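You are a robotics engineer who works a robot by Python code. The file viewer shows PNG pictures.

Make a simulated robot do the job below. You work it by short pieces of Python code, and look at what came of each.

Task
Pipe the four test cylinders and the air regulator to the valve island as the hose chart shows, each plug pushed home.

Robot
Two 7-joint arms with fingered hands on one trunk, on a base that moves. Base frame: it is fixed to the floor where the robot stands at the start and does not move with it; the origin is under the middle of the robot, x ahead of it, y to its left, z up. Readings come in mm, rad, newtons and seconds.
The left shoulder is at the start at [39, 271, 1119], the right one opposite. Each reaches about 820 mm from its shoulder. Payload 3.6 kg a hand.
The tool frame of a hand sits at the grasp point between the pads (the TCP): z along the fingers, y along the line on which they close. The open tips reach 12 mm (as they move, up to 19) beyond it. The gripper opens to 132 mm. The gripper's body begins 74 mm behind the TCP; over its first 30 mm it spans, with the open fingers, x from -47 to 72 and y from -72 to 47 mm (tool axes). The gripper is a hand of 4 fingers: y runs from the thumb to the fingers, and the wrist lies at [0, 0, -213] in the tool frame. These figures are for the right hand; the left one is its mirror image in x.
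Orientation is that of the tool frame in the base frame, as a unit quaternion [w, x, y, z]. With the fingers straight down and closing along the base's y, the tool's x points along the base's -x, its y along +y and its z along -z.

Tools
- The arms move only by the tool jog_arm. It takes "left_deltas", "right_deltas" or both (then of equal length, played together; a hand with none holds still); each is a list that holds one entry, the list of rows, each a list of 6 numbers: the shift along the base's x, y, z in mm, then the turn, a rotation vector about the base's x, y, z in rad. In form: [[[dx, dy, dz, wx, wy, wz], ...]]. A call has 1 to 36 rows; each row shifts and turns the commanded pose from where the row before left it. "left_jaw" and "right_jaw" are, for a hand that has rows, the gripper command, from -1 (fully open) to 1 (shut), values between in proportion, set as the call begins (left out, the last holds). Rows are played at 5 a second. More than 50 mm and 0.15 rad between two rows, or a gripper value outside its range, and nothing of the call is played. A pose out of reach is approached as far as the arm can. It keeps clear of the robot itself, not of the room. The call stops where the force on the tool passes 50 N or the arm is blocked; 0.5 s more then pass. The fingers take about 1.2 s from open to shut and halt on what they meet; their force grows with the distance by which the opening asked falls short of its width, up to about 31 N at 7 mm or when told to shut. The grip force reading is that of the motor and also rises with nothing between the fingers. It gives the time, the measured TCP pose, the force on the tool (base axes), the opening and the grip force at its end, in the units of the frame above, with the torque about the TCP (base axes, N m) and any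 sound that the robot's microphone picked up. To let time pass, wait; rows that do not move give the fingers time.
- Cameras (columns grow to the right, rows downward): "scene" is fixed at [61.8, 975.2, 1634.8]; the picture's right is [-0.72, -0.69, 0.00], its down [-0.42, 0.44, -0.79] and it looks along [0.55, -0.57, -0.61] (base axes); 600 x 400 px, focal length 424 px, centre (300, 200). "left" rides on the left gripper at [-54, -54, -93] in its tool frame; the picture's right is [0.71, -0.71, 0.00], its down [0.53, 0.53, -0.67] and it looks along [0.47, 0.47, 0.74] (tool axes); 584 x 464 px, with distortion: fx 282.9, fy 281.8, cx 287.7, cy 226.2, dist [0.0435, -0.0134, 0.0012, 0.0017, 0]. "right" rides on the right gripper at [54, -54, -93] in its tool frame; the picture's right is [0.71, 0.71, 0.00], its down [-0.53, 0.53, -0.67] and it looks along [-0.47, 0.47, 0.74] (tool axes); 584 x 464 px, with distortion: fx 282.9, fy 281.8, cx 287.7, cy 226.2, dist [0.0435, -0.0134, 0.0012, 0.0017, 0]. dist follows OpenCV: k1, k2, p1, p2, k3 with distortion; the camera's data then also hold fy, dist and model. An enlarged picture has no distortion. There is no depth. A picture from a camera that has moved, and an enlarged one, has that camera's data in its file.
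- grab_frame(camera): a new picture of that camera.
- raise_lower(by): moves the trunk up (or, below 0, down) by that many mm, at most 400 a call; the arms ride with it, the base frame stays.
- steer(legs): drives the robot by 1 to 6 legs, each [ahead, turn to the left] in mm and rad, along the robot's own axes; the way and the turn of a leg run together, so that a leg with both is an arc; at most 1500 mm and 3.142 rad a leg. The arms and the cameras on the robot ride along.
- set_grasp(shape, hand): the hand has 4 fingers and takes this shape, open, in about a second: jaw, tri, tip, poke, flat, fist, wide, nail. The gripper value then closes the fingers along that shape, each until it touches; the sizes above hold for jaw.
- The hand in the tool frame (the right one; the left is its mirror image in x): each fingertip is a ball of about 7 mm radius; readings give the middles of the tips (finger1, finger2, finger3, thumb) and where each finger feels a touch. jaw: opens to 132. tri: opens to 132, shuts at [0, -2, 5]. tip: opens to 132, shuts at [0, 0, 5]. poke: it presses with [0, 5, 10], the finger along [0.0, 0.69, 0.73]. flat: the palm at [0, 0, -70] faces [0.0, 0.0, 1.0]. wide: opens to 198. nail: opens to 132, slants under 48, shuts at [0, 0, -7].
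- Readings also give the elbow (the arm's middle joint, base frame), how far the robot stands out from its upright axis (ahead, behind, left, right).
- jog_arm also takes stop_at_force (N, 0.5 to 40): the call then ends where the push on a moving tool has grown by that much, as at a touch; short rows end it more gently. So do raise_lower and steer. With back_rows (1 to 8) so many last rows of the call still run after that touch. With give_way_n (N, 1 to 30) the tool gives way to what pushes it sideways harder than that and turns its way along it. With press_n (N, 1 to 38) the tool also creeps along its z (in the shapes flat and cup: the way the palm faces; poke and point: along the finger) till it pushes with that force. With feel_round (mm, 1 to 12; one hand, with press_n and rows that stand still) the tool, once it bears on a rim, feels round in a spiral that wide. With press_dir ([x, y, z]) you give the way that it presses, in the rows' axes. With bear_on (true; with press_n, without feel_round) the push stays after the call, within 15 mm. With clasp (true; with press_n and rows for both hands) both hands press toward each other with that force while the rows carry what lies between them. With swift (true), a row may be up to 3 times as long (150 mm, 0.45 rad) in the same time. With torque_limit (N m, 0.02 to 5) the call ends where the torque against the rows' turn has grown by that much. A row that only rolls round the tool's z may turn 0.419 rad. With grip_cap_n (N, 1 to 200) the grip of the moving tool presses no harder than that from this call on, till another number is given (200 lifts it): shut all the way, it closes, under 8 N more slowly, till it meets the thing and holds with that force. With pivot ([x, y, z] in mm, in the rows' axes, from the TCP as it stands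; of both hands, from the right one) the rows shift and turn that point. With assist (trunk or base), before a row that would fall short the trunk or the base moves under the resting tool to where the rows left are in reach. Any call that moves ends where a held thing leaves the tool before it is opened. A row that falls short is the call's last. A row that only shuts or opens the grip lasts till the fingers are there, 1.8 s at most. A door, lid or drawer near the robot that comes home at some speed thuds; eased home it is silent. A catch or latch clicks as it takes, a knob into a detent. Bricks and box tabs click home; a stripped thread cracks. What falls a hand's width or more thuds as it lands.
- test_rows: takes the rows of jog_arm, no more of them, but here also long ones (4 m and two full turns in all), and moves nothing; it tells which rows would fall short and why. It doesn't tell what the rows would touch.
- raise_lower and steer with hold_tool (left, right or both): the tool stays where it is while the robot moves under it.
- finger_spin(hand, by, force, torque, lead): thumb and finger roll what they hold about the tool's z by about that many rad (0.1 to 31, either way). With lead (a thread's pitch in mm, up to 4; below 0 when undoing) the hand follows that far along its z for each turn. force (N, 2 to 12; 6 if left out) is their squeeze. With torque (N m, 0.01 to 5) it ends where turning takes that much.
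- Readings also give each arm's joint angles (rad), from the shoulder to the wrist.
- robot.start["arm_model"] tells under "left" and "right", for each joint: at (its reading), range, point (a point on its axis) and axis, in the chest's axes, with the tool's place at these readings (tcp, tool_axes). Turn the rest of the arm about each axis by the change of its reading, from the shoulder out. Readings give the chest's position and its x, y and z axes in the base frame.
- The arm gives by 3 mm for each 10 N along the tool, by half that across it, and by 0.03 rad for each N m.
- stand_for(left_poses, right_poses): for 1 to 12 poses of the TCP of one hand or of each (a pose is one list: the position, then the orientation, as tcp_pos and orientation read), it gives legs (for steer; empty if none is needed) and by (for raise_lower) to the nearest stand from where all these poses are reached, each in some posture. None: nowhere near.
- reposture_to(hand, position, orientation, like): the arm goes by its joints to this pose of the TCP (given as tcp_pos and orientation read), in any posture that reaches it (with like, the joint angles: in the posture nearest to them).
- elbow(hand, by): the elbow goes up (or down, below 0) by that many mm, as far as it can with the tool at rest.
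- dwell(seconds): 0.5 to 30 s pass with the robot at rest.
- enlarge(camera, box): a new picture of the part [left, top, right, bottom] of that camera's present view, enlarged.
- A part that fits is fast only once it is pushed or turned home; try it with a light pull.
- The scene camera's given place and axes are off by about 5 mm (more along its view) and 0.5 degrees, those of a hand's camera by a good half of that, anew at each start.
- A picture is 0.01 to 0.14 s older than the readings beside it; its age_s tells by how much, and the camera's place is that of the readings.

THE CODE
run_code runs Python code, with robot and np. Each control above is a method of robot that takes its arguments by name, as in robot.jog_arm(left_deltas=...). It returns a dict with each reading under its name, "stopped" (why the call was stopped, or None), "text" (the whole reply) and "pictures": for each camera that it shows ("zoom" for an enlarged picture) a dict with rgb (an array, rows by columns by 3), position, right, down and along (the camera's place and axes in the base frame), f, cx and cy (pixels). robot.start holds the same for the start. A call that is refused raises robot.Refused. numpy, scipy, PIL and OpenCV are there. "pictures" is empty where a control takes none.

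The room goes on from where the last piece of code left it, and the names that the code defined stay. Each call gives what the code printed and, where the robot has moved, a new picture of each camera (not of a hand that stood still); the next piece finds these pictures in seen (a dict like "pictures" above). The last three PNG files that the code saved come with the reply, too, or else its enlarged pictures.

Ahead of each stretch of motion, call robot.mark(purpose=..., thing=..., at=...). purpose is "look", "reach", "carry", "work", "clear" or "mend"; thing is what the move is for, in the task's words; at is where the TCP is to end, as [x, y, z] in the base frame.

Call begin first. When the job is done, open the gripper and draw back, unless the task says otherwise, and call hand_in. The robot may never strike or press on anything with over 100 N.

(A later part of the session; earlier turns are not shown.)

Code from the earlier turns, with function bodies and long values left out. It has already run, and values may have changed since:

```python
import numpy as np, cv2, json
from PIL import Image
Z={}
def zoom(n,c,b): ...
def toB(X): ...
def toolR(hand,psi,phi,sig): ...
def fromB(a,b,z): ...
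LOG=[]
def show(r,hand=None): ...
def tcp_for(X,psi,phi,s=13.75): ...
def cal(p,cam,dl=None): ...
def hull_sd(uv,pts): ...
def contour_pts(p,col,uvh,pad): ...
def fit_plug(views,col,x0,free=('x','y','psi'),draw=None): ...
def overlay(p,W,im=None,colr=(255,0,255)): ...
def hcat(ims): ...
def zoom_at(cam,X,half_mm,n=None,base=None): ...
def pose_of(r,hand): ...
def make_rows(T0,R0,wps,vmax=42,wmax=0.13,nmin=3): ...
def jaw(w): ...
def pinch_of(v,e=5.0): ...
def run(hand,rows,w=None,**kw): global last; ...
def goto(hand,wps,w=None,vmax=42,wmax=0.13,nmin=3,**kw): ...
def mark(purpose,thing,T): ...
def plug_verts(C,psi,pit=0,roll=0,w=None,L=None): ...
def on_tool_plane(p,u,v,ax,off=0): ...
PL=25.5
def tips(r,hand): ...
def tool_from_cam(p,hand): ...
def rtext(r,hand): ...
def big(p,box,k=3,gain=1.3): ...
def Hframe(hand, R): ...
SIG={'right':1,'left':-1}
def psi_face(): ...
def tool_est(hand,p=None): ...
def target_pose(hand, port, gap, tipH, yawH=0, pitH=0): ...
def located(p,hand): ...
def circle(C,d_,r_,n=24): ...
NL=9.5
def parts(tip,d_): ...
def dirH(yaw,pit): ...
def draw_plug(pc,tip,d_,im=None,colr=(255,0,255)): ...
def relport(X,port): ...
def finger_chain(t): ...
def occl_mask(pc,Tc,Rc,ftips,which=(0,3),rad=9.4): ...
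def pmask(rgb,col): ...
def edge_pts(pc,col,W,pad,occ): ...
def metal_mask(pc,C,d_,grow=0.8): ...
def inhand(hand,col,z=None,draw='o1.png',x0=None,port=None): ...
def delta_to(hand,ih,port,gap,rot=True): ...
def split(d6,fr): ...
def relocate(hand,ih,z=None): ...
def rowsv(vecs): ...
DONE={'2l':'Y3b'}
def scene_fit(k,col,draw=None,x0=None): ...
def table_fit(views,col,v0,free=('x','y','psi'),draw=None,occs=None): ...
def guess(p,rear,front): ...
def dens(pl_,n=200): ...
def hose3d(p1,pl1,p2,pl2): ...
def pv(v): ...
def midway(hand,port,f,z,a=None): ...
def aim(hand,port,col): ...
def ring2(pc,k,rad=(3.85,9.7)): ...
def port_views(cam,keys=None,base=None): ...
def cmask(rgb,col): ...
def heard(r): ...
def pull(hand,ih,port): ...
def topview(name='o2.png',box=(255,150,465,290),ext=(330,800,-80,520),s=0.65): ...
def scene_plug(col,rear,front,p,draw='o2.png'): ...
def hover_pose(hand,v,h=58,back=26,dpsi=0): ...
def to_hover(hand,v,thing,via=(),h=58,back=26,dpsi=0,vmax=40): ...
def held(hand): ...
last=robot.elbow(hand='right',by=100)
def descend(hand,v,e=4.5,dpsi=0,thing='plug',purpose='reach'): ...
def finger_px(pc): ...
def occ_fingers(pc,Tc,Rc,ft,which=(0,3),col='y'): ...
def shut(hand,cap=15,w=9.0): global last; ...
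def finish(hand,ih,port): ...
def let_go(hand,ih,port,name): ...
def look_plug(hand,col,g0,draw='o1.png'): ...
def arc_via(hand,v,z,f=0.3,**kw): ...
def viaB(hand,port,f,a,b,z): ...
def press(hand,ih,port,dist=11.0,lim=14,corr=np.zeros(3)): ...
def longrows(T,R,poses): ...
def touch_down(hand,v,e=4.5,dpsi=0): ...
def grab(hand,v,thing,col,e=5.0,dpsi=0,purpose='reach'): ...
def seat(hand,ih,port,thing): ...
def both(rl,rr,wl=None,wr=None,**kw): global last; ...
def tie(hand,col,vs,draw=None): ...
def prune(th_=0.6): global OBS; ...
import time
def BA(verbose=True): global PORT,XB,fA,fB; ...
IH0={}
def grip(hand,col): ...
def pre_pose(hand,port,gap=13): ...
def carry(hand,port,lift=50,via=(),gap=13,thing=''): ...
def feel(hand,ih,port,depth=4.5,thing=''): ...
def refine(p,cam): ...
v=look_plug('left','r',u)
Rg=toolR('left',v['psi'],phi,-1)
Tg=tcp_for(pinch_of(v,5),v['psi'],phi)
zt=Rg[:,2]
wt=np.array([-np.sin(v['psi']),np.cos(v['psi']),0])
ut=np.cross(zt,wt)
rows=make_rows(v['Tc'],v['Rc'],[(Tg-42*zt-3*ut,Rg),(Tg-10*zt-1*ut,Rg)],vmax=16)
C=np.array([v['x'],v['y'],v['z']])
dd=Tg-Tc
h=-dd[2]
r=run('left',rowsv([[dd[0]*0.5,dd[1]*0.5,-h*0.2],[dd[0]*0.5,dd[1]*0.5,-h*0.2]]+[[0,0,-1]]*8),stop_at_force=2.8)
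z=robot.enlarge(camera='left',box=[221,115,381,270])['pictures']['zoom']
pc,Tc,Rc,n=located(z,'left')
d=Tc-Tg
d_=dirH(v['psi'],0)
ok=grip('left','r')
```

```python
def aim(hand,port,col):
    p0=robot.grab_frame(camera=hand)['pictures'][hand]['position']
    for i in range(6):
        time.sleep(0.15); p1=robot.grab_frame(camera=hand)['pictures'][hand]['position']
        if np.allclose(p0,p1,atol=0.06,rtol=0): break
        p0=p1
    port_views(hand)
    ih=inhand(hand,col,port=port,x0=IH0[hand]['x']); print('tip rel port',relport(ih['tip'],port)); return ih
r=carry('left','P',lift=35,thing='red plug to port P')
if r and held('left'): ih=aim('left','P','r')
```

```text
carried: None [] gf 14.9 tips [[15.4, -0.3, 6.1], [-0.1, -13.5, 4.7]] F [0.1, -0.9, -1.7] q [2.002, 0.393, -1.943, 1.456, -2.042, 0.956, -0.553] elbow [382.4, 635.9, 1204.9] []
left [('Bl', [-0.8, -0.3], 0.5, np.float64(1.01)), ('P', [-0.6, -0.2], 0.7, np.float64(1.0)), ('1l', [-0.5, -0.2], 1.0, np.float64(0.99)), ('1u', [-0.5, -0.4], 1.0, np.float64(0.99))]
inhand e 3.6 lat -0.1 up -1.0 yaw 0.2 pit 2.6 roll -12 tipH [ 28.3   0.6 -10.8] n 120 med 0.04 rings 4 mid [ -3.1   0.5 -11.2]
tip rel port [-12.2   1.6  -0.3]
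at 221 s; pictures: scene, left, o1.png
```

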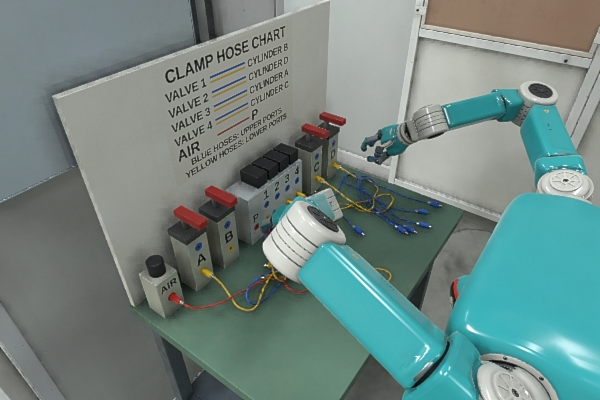

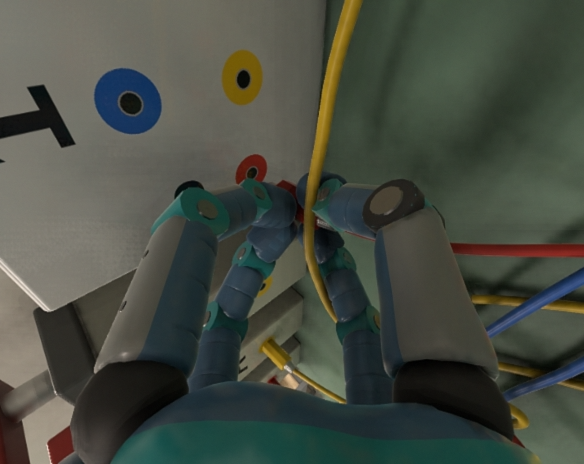

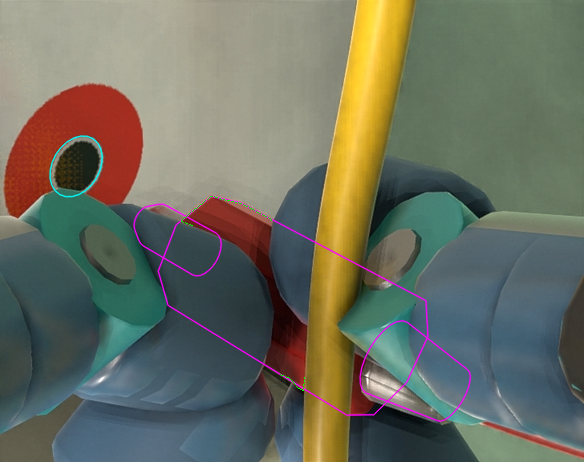

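```python
ih['tipH']=(ih['tipH']+IH0['left']['tipH'])/2; ih['pit']=(ih['pit']+IH0['left']['pit'])/2; ih=relocate('left',ih)
ih,ok=seat('left',ih,'P','push the red plug into port P'); print(ok)
```

```text
corr [ 9.2 -0.2  0.7] [0. 0. 0.] angle 1.7
feel: None F [-2.3, -0.5, -0.1] []
left [('Bl', [-3.3, 0.4], 1.0, np.float64(1.0)), ('1l', [-1.0, 0.6], 1.0, np.float64(0.98)), ('1u', [-0.9, -0.2], 1.0, np.float64(0.98))]
tip rel port [ 2.  -0.4 -1. ]
check the entry
False
at 224 s; pictures: scene, left, o1.png
```

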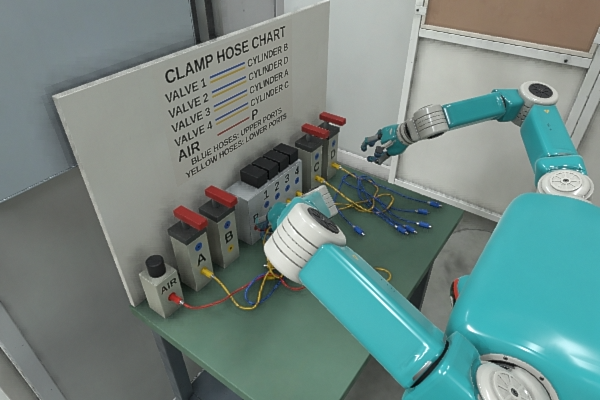

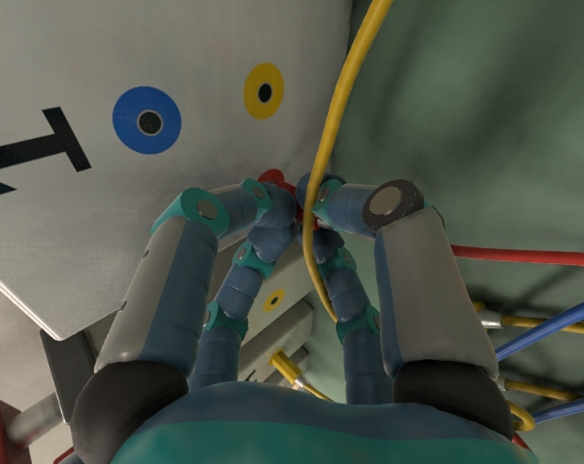

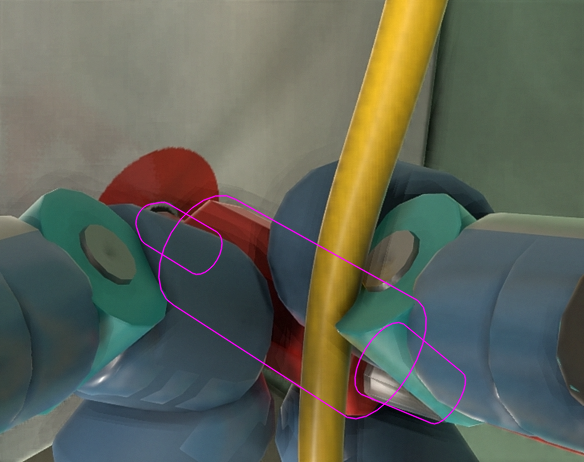

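```python
import inspect
mark('work','red hose plug into port P',pose_of(last,'left')[0]+fA*12)
ih,ok=finish('left',ih,'P'); print(ok)
```

```text
press: stopped in row 10 (left hand): the force on the tool changed by as much as was asked; the commanded pose now lies on the row's line, as far along as the tool got F [-5.4  0.1  0.5] [] gf 14.9 [[15.4, -0.3, 6.1], [0.2, -13.4, 4.3]]
left [('Bl', [-0.4, 0.5], 1.0, np.float64(1.0)), ('1l', [1.0, 0.5], 1.0, np.float64(0.99)), ('1u', [1.0, 0.1], 1.0, np.float64(0.99))]
tip rel port [ 6.3 -1.2 -1.7]
no snap
False
at 226 s; pictures: scene, left, o1.png
```

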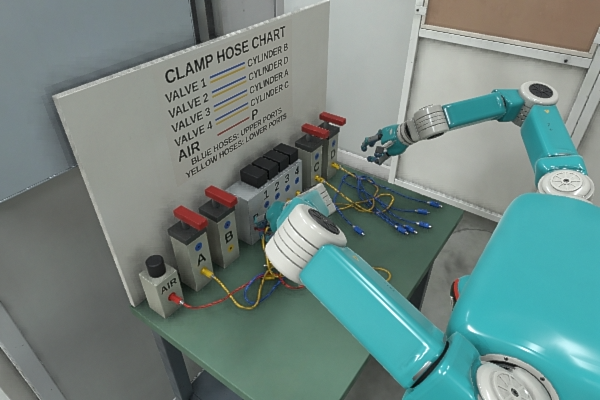

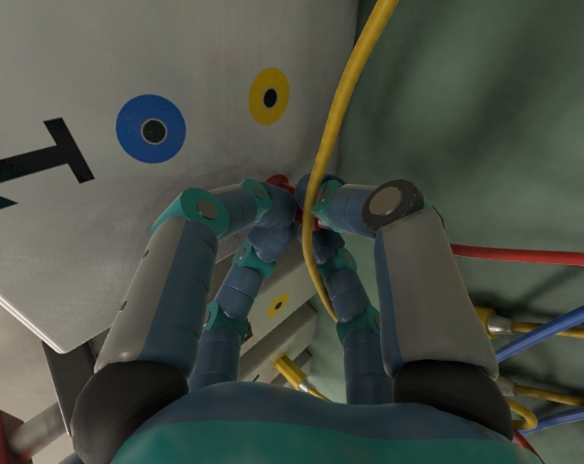

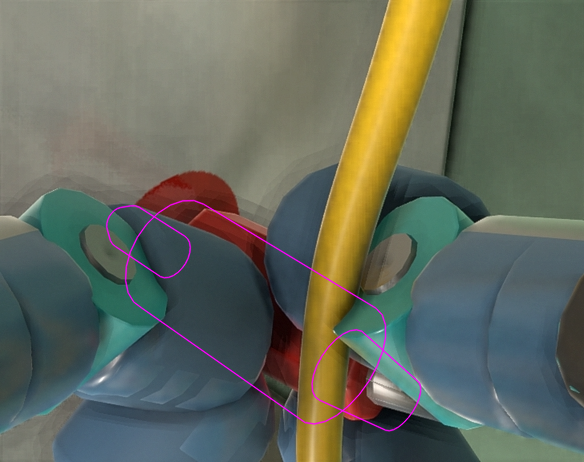

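```python
print(last['text'])
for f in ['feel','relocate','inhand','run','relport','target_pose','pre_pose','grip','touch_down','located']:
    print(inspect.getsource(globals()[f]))
print({k:v for k,v in ih.items() if k not in('pc',)})
z=zoom('a','left',[230,140,370,270]); big(z,[0,0,z['rgb'].shape[1],z['rgb'].shape[0]],1.5,1.6).save('o1.png')
```

```text
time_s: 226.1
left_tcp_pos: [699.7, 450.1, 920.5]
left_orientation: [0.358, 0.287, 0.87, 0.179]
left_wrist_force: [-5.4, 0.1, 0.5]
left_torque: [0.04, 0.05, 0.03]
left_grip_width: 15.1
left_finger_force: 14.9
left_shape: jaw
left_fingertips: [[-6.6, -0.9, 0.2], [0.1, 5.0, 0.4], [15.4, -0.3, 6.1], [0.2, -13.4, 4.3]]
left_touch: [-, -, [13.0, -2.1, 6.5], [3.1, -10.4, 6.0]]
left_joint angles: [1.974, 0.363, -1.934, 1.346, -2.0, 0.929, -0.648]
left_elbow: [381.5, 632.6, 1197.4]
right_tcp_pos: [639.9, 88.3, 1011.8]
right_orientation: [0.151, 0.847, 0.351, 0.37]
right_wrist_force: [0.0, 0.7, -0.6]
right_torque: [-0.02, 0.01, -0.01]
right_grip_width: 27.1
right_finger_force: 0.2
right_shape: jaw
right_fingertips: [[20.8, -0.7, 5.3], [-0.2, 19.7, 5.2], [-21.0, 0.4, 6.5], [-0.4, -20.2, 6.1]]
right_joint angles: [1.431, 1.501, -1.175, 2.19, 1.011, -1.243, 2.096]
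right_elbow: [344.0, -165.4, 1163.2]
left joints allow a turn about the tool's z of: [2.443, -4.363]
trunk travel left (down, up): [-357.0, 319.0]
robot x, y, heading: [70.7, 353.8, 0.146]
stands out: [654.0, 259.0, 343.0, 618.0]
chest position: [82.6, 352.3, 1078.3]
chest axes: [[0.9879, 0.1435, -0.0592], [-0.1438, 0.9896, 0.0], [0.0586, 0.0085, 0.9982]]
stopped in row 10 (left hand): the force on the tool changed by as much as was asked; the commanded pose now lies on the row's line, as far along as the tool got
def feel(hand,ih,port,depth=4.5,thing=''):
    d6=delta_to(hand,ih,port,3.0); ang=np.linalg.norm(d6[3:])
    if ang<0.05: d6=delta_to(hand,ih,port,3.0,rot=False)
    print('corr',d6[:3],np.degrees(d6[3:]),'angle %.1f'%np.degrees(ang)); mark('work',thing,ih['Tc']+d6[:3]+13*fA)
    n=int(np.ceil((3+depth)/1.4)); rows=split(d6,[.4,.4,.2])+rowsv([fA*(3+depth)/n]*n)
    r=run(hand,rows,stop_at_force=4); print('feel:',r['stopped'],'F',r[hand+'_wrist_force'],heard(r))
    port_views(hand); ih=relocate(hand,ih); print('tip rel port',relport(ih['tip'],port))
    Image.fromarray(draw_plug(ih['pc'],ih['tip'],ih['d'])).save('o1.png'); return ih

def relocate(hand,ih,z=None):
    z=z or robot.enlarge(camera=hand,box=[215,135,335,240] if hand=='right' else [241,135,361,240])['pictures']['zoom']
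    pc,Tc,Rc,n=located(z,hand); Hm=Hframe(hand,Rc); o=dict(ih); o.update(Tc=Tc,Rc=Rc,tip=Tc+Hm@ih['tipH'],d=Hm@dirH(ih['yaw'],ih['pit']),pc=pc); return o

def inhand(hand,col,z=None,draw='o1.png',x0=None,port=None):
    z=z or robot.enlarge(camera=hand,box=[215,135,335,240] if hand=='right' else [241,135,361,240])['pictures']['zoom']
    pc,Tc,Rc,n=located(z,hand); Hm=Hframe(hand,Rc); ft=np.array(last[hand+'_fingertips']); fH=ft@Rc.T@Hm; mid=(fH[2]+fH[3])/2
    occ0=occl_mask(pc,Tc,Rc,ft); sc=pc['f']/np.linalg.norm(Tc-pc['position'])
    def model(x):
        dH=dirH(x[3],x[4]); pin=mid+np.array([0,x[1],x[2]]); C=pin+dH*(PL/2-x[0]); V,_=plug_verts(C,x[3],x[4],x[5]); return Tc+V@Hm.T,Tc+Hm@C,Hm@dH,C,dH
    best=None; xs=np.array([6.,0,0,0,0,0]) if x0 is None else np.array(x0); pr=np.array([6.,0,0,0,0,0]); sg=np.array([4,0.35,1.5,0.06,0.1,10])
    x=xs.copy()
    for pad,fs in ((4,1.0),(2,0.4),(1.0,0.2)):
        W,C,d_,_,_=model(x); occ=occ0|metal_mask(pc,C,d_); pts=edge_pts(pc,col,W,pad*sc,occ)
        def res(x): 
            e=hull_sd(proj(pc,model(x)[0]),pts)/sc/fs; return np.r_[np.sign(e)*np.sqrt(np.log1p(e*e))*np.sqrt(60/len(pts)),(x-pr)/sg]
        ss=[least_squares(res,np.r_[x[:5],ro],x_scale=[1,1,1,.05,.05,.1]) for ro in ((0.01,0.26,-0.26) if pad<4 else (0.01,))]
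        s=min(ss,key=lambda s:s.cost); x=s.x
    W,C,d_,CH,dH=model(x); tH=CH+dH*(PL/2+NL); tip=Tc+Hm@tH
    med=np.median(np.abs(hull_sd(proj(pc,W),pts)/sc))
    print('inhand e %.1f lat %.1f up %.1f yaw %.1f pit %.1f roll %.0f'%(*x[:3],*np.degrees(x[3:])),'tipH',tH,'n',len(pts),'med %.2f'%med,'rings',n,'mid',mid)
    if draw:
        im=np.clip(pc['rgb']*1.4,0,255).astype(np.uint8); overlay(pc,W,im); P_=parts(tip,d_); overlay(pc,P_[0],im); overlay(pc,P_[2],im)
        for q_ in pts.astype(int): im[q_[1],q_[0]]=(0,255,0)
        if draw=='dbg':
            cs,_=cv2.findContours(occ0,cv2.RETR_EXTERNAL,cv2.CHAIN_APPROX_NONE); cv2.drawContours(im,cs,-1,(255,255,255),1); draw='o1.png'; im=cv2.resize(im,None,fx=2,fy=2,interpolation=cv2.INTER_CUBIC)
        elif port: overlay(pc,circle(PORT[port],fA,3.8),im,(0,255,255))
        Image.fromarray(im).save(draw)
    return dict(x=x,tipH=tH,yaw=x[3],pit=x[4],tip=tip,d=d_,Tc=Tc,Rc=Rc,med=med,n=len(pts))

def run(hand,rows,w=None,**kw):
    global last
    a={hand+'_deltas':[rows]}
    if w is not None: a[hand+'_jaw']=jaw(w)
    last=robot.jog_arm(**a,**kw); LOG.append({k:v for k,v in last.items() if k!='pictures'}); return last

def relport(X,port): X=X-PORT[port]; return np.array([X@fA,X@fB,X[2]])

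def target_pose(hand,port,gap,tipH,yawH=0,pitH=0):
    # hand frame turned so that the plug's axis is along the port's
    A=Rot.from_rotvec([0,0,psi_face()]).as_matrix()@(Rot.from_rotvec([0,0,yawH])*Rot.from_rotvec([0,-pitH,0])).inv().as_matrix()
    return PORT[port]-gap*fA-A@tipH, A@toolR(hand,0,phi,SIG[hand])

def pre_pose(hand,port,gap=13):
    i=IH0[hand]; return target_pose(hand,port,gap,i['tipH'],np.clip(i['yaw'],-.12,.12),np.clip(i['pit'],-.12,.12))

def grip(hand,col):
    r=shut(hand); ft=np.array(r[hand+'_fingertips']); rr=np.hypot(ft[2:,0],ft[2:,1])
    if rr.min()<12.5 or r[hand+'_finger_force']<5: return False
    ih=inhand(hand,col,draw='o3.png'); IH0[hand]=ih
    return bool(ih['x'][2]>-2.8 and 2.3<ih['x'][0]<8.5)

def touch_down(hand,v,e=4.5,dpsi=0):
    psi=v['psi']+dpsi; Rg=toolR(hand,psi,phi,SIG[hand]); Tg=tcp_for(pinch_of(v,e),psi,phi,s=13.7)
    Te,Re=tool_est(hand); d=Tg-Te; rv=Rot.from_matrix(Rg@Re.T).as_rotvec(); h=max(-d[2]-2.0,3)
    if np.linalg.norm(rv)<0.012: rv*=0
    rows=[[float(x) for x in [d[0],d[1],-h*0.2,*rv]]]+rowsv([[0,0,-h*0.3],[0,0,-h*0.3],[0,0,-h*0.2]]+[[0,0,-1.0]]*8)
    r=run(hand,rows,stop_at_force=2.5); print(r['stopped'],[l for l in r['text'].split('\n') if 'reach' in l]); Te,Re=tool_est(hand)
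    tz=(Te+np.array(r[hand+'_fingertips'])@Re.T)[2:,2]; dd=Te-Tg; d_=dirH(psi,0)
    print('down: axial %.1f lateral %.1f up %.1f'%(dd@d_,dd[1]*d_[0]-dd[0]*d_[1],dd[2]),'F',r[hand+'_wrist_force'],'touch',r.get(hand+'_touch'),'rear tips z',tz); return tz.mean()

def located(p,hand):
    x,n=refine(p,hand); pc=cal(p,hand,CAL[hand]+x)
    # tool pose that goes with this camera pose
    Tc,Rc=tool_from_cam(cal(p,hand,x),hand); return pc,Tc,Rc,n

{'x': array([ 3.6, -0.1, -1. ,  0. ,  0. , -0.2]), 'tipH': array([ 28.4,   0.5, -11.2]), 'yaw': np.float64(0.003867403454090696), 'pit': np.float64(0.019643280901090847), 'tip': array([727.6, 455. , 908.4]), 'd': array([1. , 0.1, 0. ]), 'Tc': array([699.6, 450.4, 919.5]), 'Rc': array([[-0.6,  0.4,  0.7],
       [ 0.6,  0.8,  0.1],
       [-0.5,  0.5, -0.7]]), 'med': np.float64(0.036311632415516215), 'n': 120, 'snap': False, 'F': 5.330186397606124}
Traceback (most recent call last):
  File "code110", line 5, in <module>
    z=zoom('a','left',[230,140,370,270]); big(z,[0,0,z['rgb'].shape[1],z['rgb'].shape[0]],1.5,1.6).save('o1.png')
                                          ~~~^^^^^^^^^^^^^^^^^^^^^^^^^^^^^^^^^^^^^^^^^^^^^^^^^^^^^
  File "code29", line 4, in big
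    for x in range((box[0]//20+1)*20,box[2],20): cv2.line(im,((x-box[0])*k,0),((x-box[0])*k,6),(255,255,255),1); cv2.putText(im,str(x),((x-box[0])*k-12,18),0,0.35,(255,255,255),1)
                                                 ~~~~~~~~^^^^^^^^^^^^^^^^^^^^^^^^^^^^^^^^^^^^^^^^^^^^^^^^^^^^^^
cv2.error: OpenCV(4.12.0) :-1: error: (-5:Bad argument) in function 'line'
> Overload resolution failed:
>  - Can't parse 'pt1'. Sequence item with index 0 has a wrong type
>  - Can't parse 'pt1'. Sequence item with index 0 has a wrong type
at 226 s; pictures: 710_zoom.png
```

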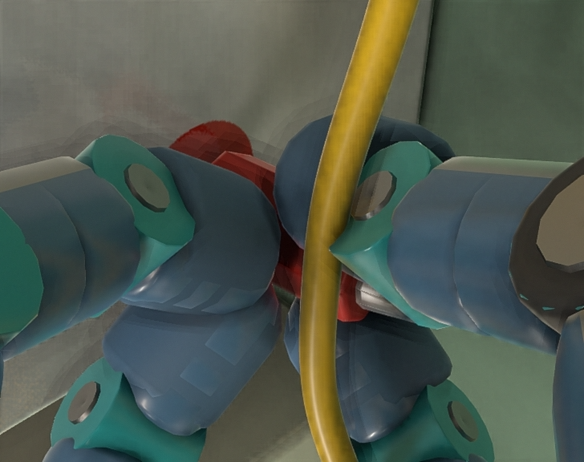

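```python
for L in LOG:
    t=L['text']
    if 'snap' in t or 'click' in t:
        hnd='left' if abs(np.array(L['left_wrist_force'])).sum()>abs(np.array(L['right_wrist_force'])).sum() else 'right'
        print(L['time_s'],hnd,L[hnd+'_wrist_force'],L['stopped'],[l for l in t.split('\n') if 'snap' in l or 'click' in l])
print([ (L['time_s'],L['left_tcp_pos'],L['left_wrist_force']) for L in LOG[-4:]])
ih2=inhand('left','r',x0=ih['x'],draw='dbg'); print(relport(ih2['tip'],'P'))
```

```text
29.2 right [-12.4, -2.7, -0.8] None ['heard: snap']
57.2 right [-9.0, -1.1, 1.0] None ['heard: snap']
106.5 right [-8.8, -2.0, -0.7] None ['heard: snap']
127.9 right [-12.3, -1.7, -0.2] None ['heard: snap']
150.0 right [-13.3, -3.4, 0.2] None ['heard: snap']
174.6 left [-14.0, -0.3, 1.7] None ['heard: snap']
194.6 left [-11.1, 0.1, 1.7] None ['heard: snap']
[(219.5, [623.9, 401.1, 879.6], [0.4, 1.6, 2.6]), (221.4, [680.6, 450.2, 921.4], [0.1, -0.9, -1.7]), (223.5, [695.1, 450.6, 920.7], [-2.3, -0.5, -0.1]), (226.1, [699.7, 450.1, 920.5], [-5.4, 0.1, 0.5])]
inhand e 3.8 lat -0.0 up -0.6 yaw -0.8 pit 6.0 roll -5 tipH [27.8  0.2 -8.4] n 118 med 0.10 rings 3 mid [ -3.3   0.7 -11.1]
[ 5.6 -1.5  1.1]
at 226 s; pictures: o1.png
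```

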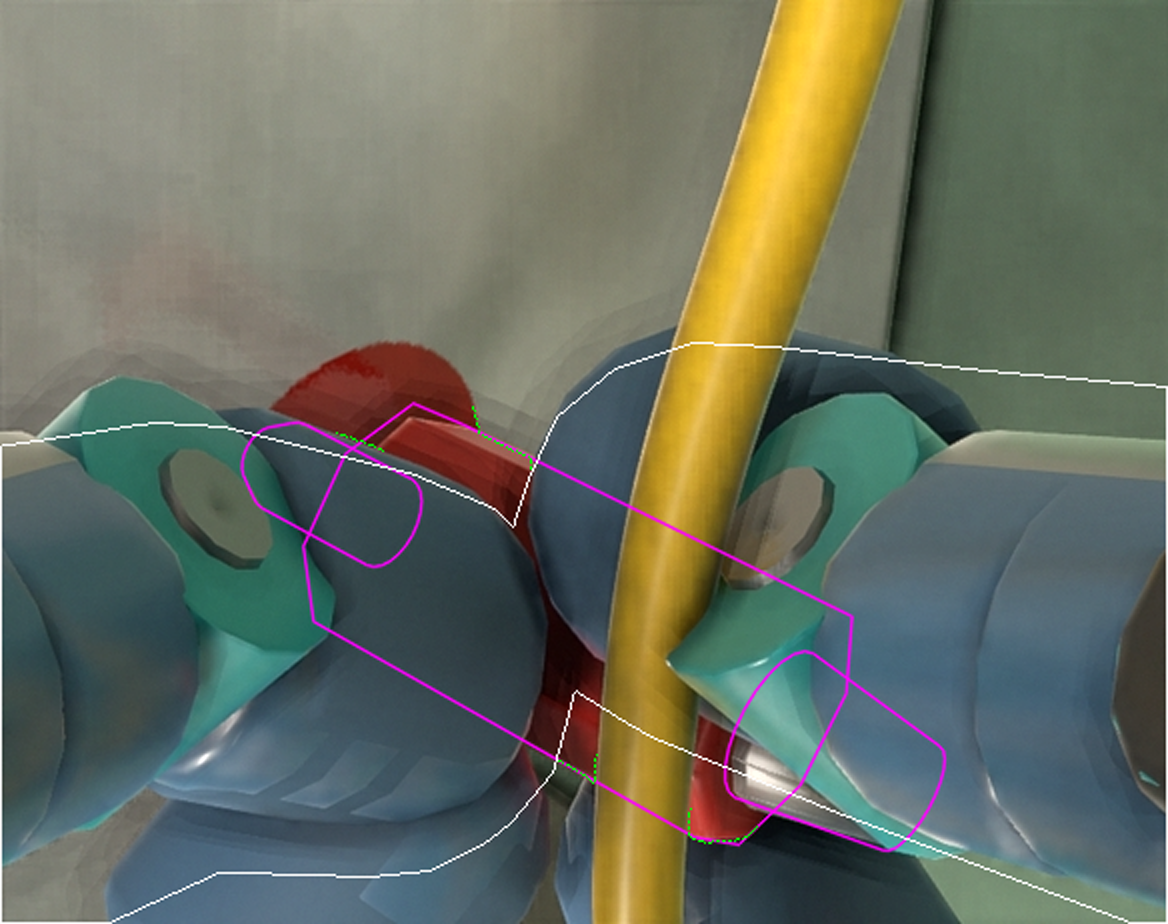

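```python
ih=press('left',ih,'P',dist=9.6,lim=15,corr=fB*0.7+np.array([0,0,0.6]))
print(ih['snap'])
if ih['snap']: ih=pull('left',ih,'P')
```

```text
press: None F [-13.6  -0.1   1.2] ['heard: snap'] gf 14.9 [[16.1, -0.9, 5.6], [0.2, -13.4, 4.3]]
left [('Bl', [-3.1, 0.2], 1.0, np.float64(0.99)), ('1l', [-1.2, 0.2], 1.0, np.float64(0.99)), ('1u', [-1.1, -0.3], 1.0, np.float64(0.98))]
tip rel port [11.1 -1.2 -0.5]
True
left [('Bl', [0.9, -0.9], 1.0, np.float64(1.0)), ('1l', [1.0, -0.9], 1.0, np.float64(1.0)), ('1u', [1.0, -0.8], 1.0, np.float64(0.99))]
pull: F [ 0.3 -0.9 -0. ] along 0.1 [] tip rel port [ 9.9 -0.6 -0.1] room 18.6
at 229 s; pictures: scene, left, o1.png
```

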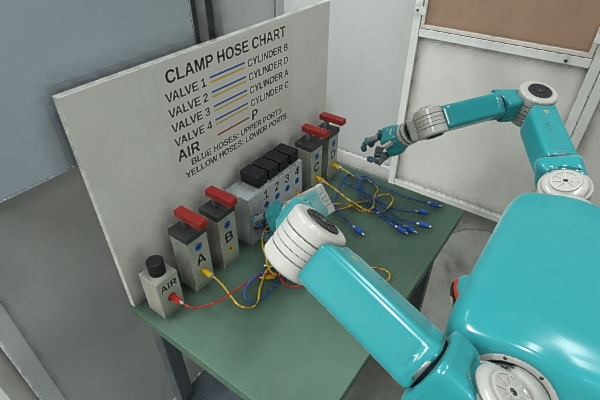

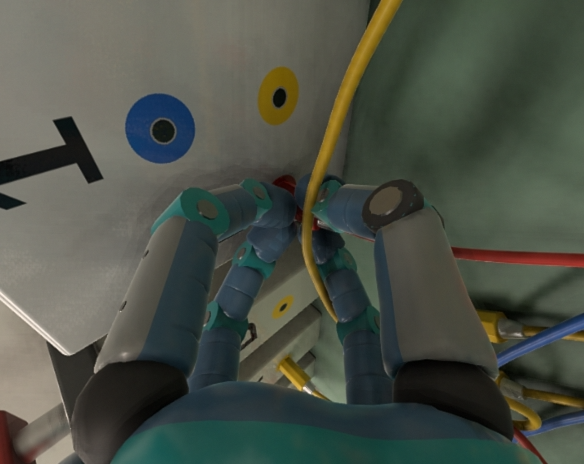

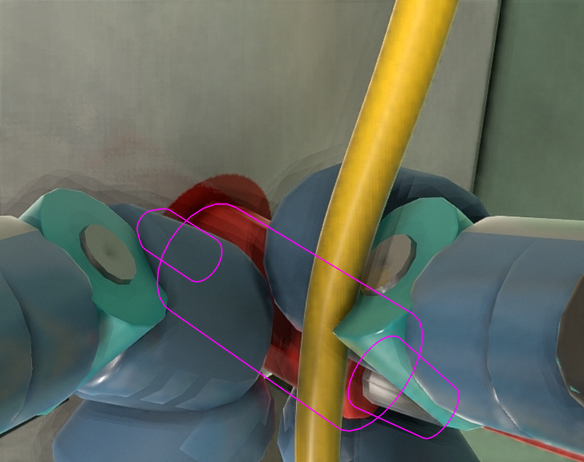

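```python
ih['F']=0.4; ih=pull('left',ih,'P')
p=robot.grab_frame(camera='scene')['pictures']['scene']
zoom('s2','scene',[200,200,400,333]); Image.fromarray(Z['s2']['rgb']).resize((1200,800),Image.LANCZOS).save('o2.png')
```

```text
left [('Bl', [1.3, -0.1], 1.0, np.float64(1.0)), ('1l', [0.8, 0.0], 1.0, np.float64(1.0)), ('1u', [0.8, 0.1], 1.0, np.float64(0.99))]
pull: F [ 4.4  0.3 -0.5] along 4.4 [] tip rel port [ 9.4 -0.1  0.2] room 19.0
at 231 s; pictures: scene, o1.png, o2.png
```

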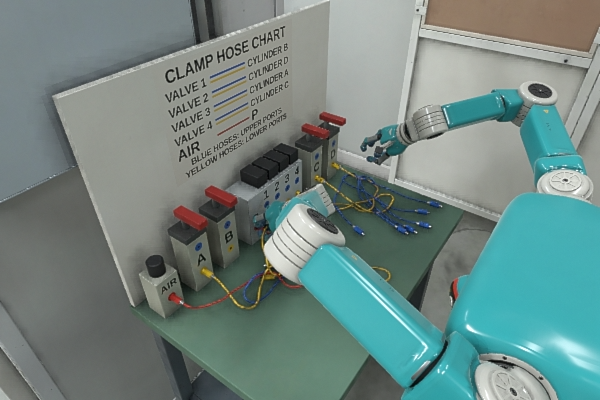

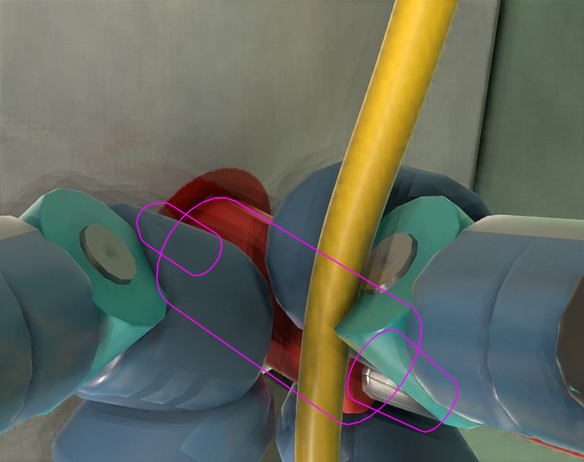

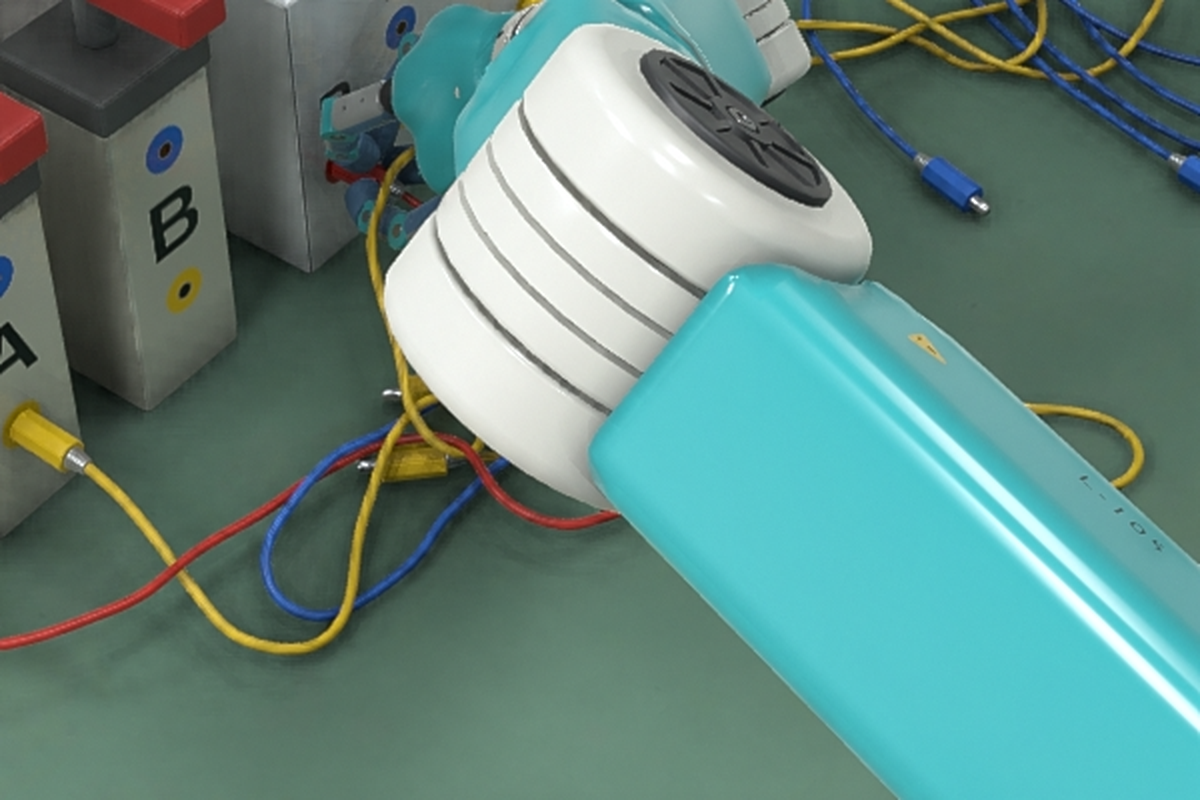

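```python
T,R=pose_of(last,'left'); mark('clear','plug seated in port P',T-75*fA+[0,0,35])
r=run('left',rowsv([fA*0.5,-fA*2.5+[0,0,3],-fA*5+[0,0,10],-fA*8+[0,0,8],-fA*14+[0,0,4],-fA*18+[0,0,3],-fA*16+[0,0,3],-fA*10+[0,0,3]]),w=22,grip_cap_n=15); DONE['P']='Ra'
print(r['stopped'],r['left_wrist_force'],heard(r),r['left_grip_width'],toB(r['left_tcp_pos']))
zoom('s2','scene',[200,200,400,333]); Image.fromarray(Z['s2']['rgb']).resize((1200,800),Image.LANCZOS).save('o2.png')
```

```text
None [0.8, 0.3, -0.6] [] 22.8 [-93.8  88.4  96.6]
at 234 s; pictures: scene, left, o2.png
```

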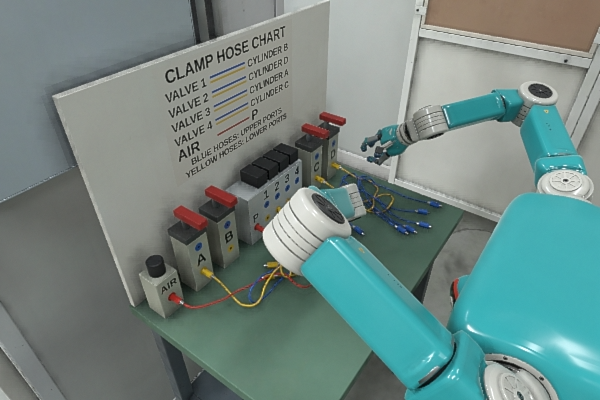

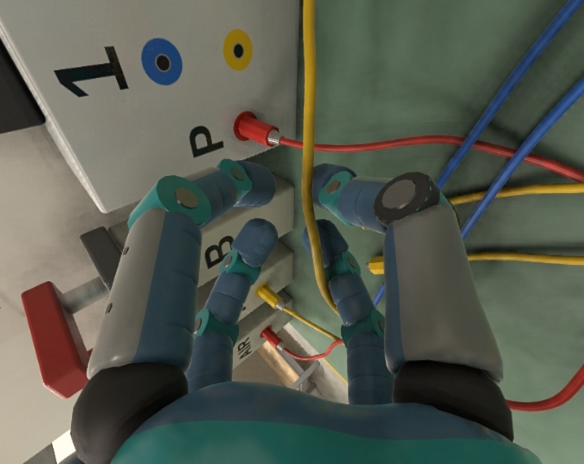

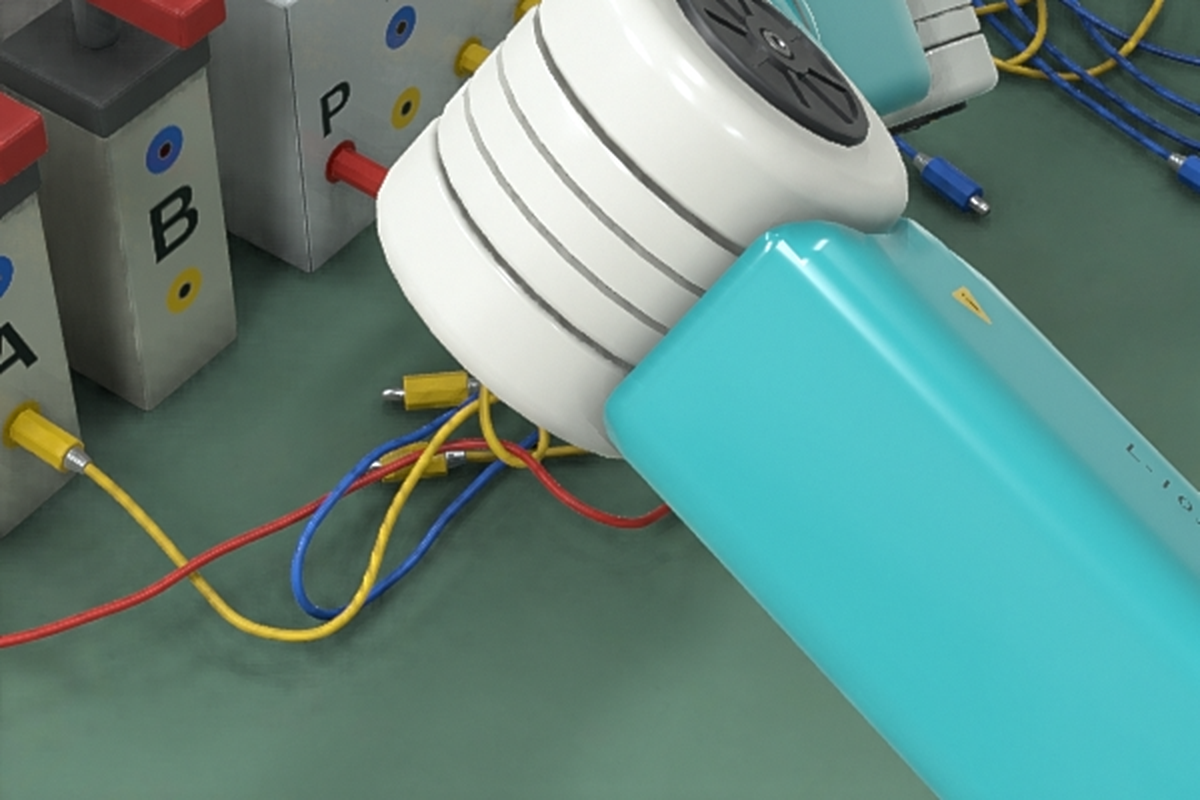

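```python
pr=robot.grab_frame(camera='right')['pictures']['right']; Image.fromarray(pr['rgb']).resize((1168,928),Image.LANCZOS).save('o1.png')
zoom('l1','left',[280,130,584,400]); Image.fromarray(Z['l1']['rgb']).resize((1168,int(1168*Z['l1']['rgb'].shape[0]/Z['l1']['rgb'].shape[1])),Image.LANCZOS).save('o2.png')
zoom('s3','scene',[235,250,310,310]); Image.fromarray(Z['s3']['rgb']).resize((1100,int(1100*Z['s3']['rgb'].shape[0]/Z['s3']['rgb'].shape[1])),Image.LANCZOS).save('o3.png')
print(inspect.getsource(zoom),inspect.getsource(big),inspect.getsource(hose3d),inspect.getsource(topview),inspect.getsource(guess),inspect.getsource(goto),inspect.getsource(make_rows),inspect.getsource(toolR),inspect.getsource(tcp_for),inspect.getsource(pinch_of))
```

```text
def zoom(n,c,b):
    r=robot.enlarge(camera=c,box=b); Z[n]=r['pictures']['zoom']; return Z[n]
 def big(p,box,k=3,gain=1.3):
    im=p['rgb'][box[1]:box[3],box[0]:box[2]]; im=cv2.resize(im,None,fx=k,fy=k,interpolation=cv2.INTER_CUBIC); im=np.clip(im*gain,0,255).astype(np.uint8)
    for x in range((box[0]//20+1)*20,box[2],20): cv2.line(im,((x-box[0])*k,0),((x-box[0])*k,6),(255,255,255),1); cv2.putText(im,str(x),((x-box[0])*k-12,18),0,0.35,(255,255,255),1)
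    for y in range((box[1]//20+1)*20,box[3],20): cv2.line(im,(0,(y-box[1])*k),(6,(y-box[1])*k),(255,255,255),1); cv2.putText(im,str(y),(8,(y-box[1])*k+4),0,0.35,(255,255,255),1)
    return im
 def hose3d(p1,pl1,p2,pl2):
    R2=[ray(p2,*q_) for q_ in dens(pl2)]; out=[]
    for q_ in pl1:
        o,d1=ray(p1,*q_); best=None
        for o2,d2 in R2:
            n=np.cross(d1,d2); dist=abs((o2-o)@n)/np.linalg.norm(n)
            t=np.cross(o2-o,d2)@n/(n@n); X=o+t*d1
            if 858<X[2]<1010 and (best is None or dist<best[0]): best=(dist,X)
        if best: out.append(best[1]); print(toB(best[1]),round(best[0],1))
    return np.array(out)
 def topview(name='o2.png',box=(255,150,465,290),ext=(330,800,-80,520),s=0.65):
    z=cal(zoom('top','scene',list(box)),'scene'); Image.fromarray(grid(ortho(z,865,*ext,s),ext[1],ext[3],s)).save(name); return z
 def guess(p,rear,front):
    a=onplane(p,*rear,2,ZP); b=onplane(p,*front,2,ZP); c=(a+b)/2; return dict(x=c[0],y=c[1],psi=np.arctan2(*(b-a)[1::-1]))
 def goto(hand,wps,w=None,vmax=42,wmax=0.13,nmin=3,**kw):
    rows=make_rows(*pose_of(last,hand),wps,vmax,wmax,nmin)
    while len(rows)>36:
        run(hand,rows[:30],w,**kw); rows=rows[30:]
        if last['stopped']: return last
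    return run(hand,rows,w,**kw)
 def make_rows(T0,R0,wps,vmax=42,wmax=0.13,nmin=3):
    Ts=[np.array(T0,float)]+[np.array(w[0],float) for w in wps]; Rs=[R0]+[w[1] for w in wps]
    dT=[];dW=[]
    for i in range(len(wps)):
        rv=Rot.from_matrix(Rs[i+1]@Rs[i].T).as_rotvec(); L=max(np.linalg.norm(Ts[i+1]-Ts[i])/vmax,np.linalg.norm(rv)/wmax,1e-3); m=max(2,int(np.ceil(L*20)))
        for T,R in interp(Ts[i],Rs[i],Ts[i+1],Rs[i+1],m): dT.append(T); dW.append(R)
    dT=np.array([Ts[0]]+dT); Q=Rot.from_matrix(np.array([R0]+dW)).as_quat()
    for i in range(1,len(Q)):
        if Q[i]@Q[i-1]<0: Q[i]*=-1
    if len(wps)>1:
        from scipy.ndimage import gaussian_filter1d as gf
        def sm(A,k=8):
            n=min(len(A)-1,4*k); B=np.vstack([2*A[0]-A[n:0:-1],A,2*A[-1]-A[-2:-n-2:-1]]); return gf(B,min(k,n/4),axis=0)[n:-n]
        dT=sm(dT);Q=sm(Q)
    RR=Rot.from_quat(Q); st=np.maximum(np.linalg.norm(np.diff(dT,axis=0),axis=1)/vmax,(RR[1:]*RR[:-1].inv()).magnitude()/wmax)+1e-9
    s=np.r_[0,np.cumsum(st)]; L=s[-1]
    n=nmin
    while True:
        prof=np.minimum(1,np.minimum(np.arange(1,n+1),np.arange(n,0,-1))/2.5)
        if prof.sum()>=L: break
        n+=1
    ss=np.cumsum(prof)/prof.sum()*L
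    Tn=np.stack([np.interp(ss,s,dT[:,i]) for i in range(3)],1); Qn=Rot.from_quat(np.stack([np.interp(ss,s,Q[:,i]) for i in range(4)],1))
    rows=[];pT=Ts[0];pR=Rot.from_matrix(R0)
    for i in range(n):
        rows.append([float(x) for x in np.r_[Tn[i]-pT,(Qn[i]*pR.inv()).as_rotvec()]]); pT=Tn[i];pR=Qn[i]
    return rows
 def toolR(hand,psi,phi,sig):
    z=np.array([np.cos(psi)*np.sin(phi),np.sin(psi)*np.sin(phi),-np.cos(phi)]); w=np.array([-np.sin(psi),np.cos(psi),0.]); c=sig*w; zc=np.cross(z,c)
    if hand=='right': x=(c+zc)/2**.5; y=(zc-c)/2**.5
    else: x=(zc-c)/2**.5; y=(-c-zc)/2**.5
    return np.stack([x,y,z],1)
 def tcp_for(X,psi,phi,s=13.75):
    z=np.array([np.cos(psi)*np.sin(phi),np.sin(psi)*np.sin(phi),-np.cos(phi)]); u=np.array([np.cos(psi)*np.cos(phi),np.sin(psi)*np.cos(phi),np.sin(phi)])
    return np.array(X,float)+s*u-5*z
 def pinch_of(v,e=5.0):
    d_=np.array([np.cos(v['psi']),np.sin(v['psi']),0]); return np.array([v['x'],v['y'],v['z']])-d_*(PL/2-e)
at 234 s; pictures: o1.png, o2.png, o3.png
```

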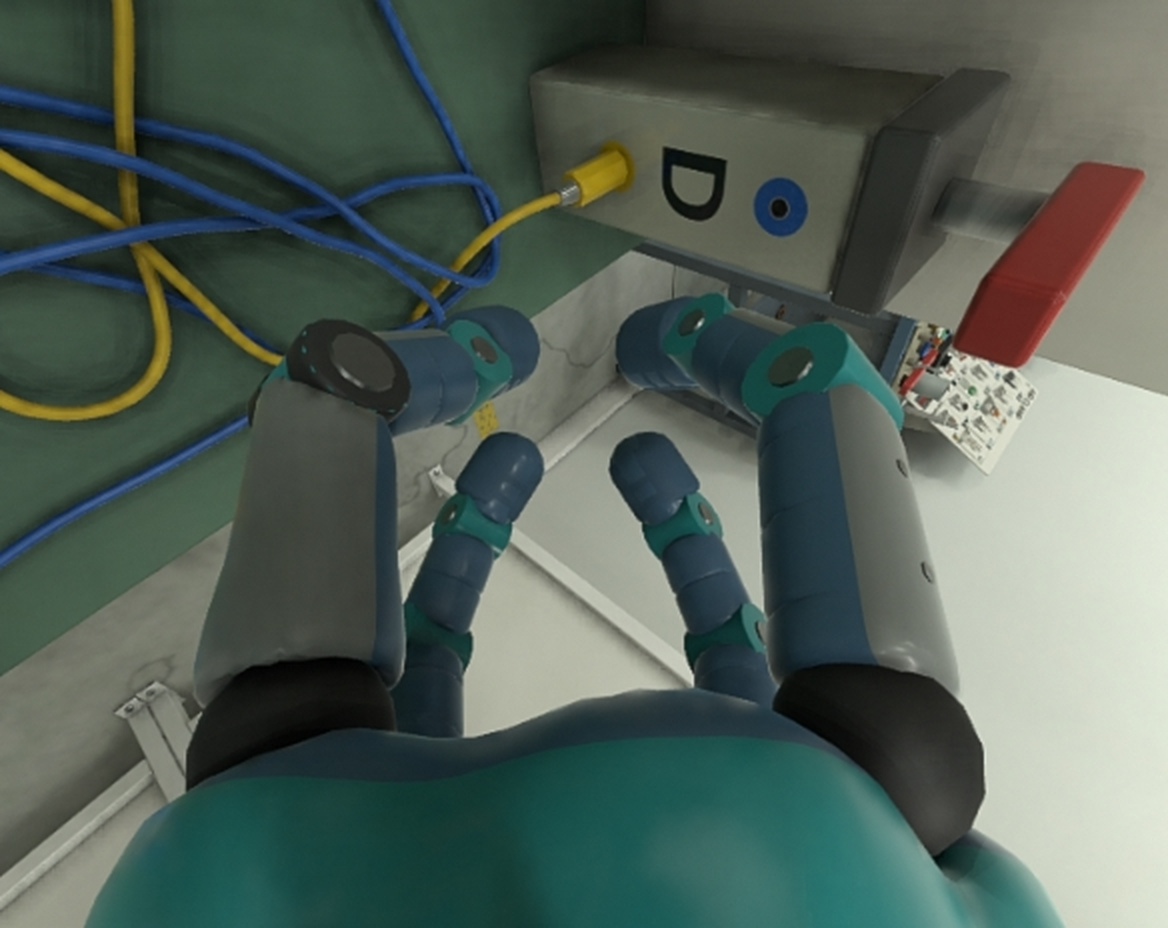

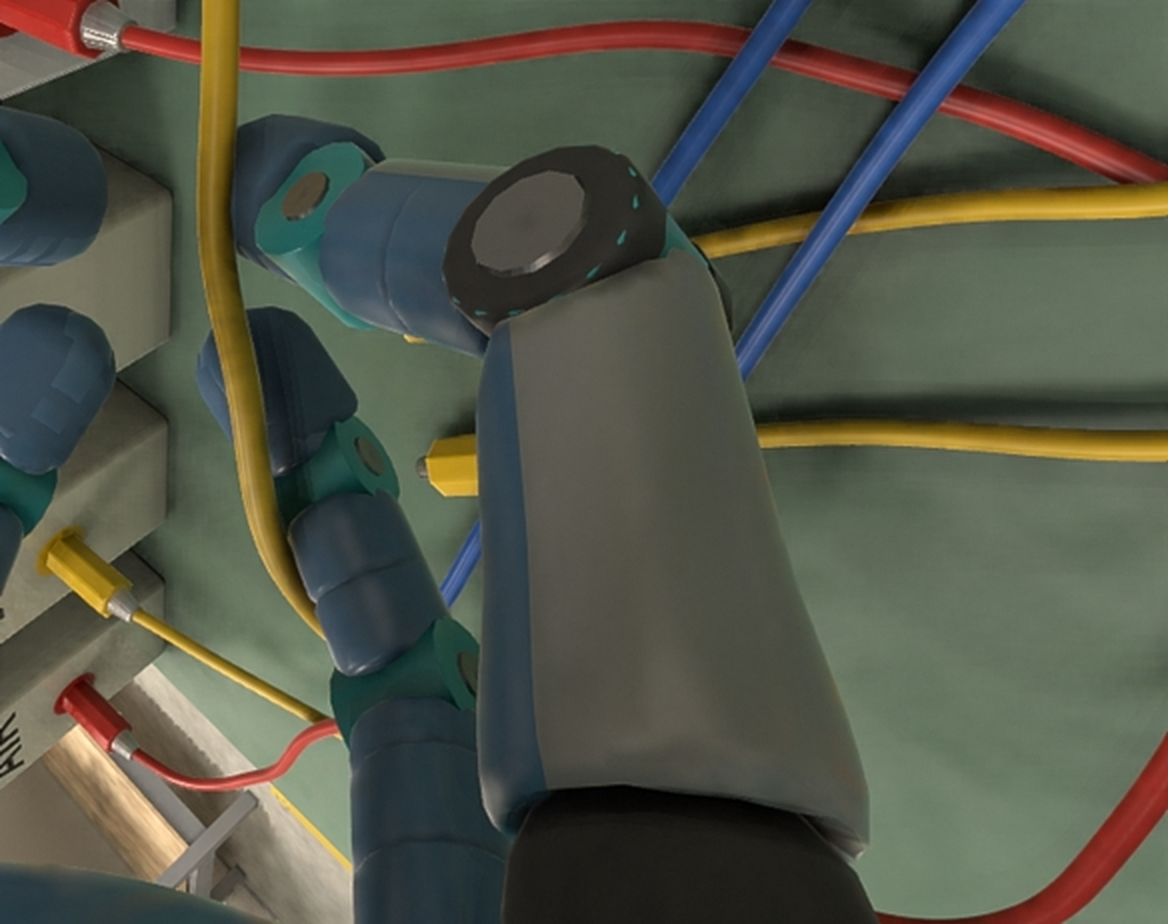

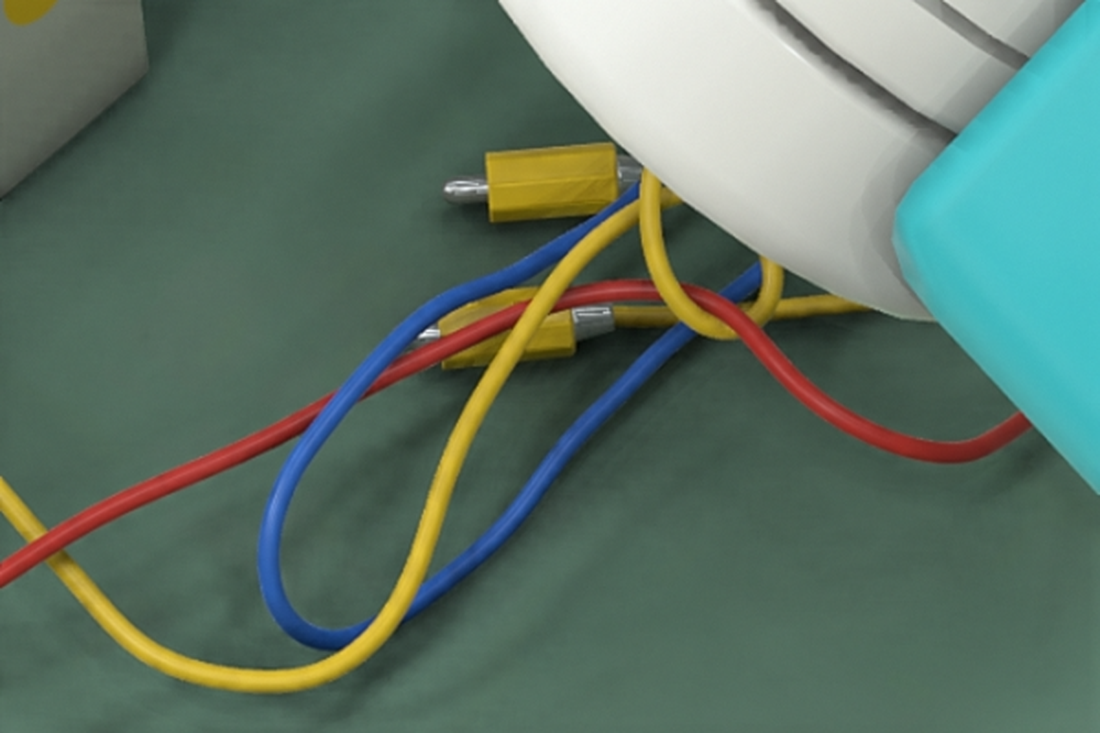

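```python
s3=cal(Z['s3'],'scene'); k=1100/Z['s3']['rgb'].shape[1]
vA=scene_plug('y',(615/k,178/k),(488/k,186/k),s3,draw='o3.png')
T,R=pose_of(last,'left'); X1=fromB(-142,92,0); X1[2]=860+82
X2=fromB(-152,108,0); X2[2]=860+92; R2=toolR('left',0.5*(vA['psi']+psi_face())+0.1,np.radians(30),SIG['left'])
t=robot.test_rows(left_deltas=[make_rows(T,R,[(X1,R),(X2,R2)],25)])['text']; print(t)
mark('clear','valve 3 yellow hose off the fingers',X2)
r=goto('left',[(X1,R)],vmax=22); print(r['stopped'],r['left_wrist_force'])
r=goto('left',[(X2,R2)],w=48,vmax=22,wmax=0.1); print(r['stopped'],r['left_wrist_force'],heard(r))
zoom('s3','scene',[225,235,325,315]); Image.fromarray(Z['s3']['rgb']).resize((1100,int(1100*Z['s3']['rgb'].shape[0]/Z['s3']['rgb'].shape[1])),Image.LANCZOS).save('o2.png')
```

```text
scene {'z': 867.6, 'pit': 0.0, 'roll': -21.36, 'x': 625.05, 'y': 492.25, 'psi': 51.35, 'med': 0.27, 'n': 103.0} B [-89.9 138.6   7.6]
every row is in reach
left fingertips at the last pose, as now bent (base frame): [[584.0, 450.0, 952.0], [570.0, 470.0, 952.0], [552.0, 458.0, 940.0], [567.0, 437.0, 940.0]]
None [0.0, 1.0, 0.7]
None [-0.3, 0.0, 0.7] []
at 237 s; pictures: scene, left, o3.png, o2.png
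```

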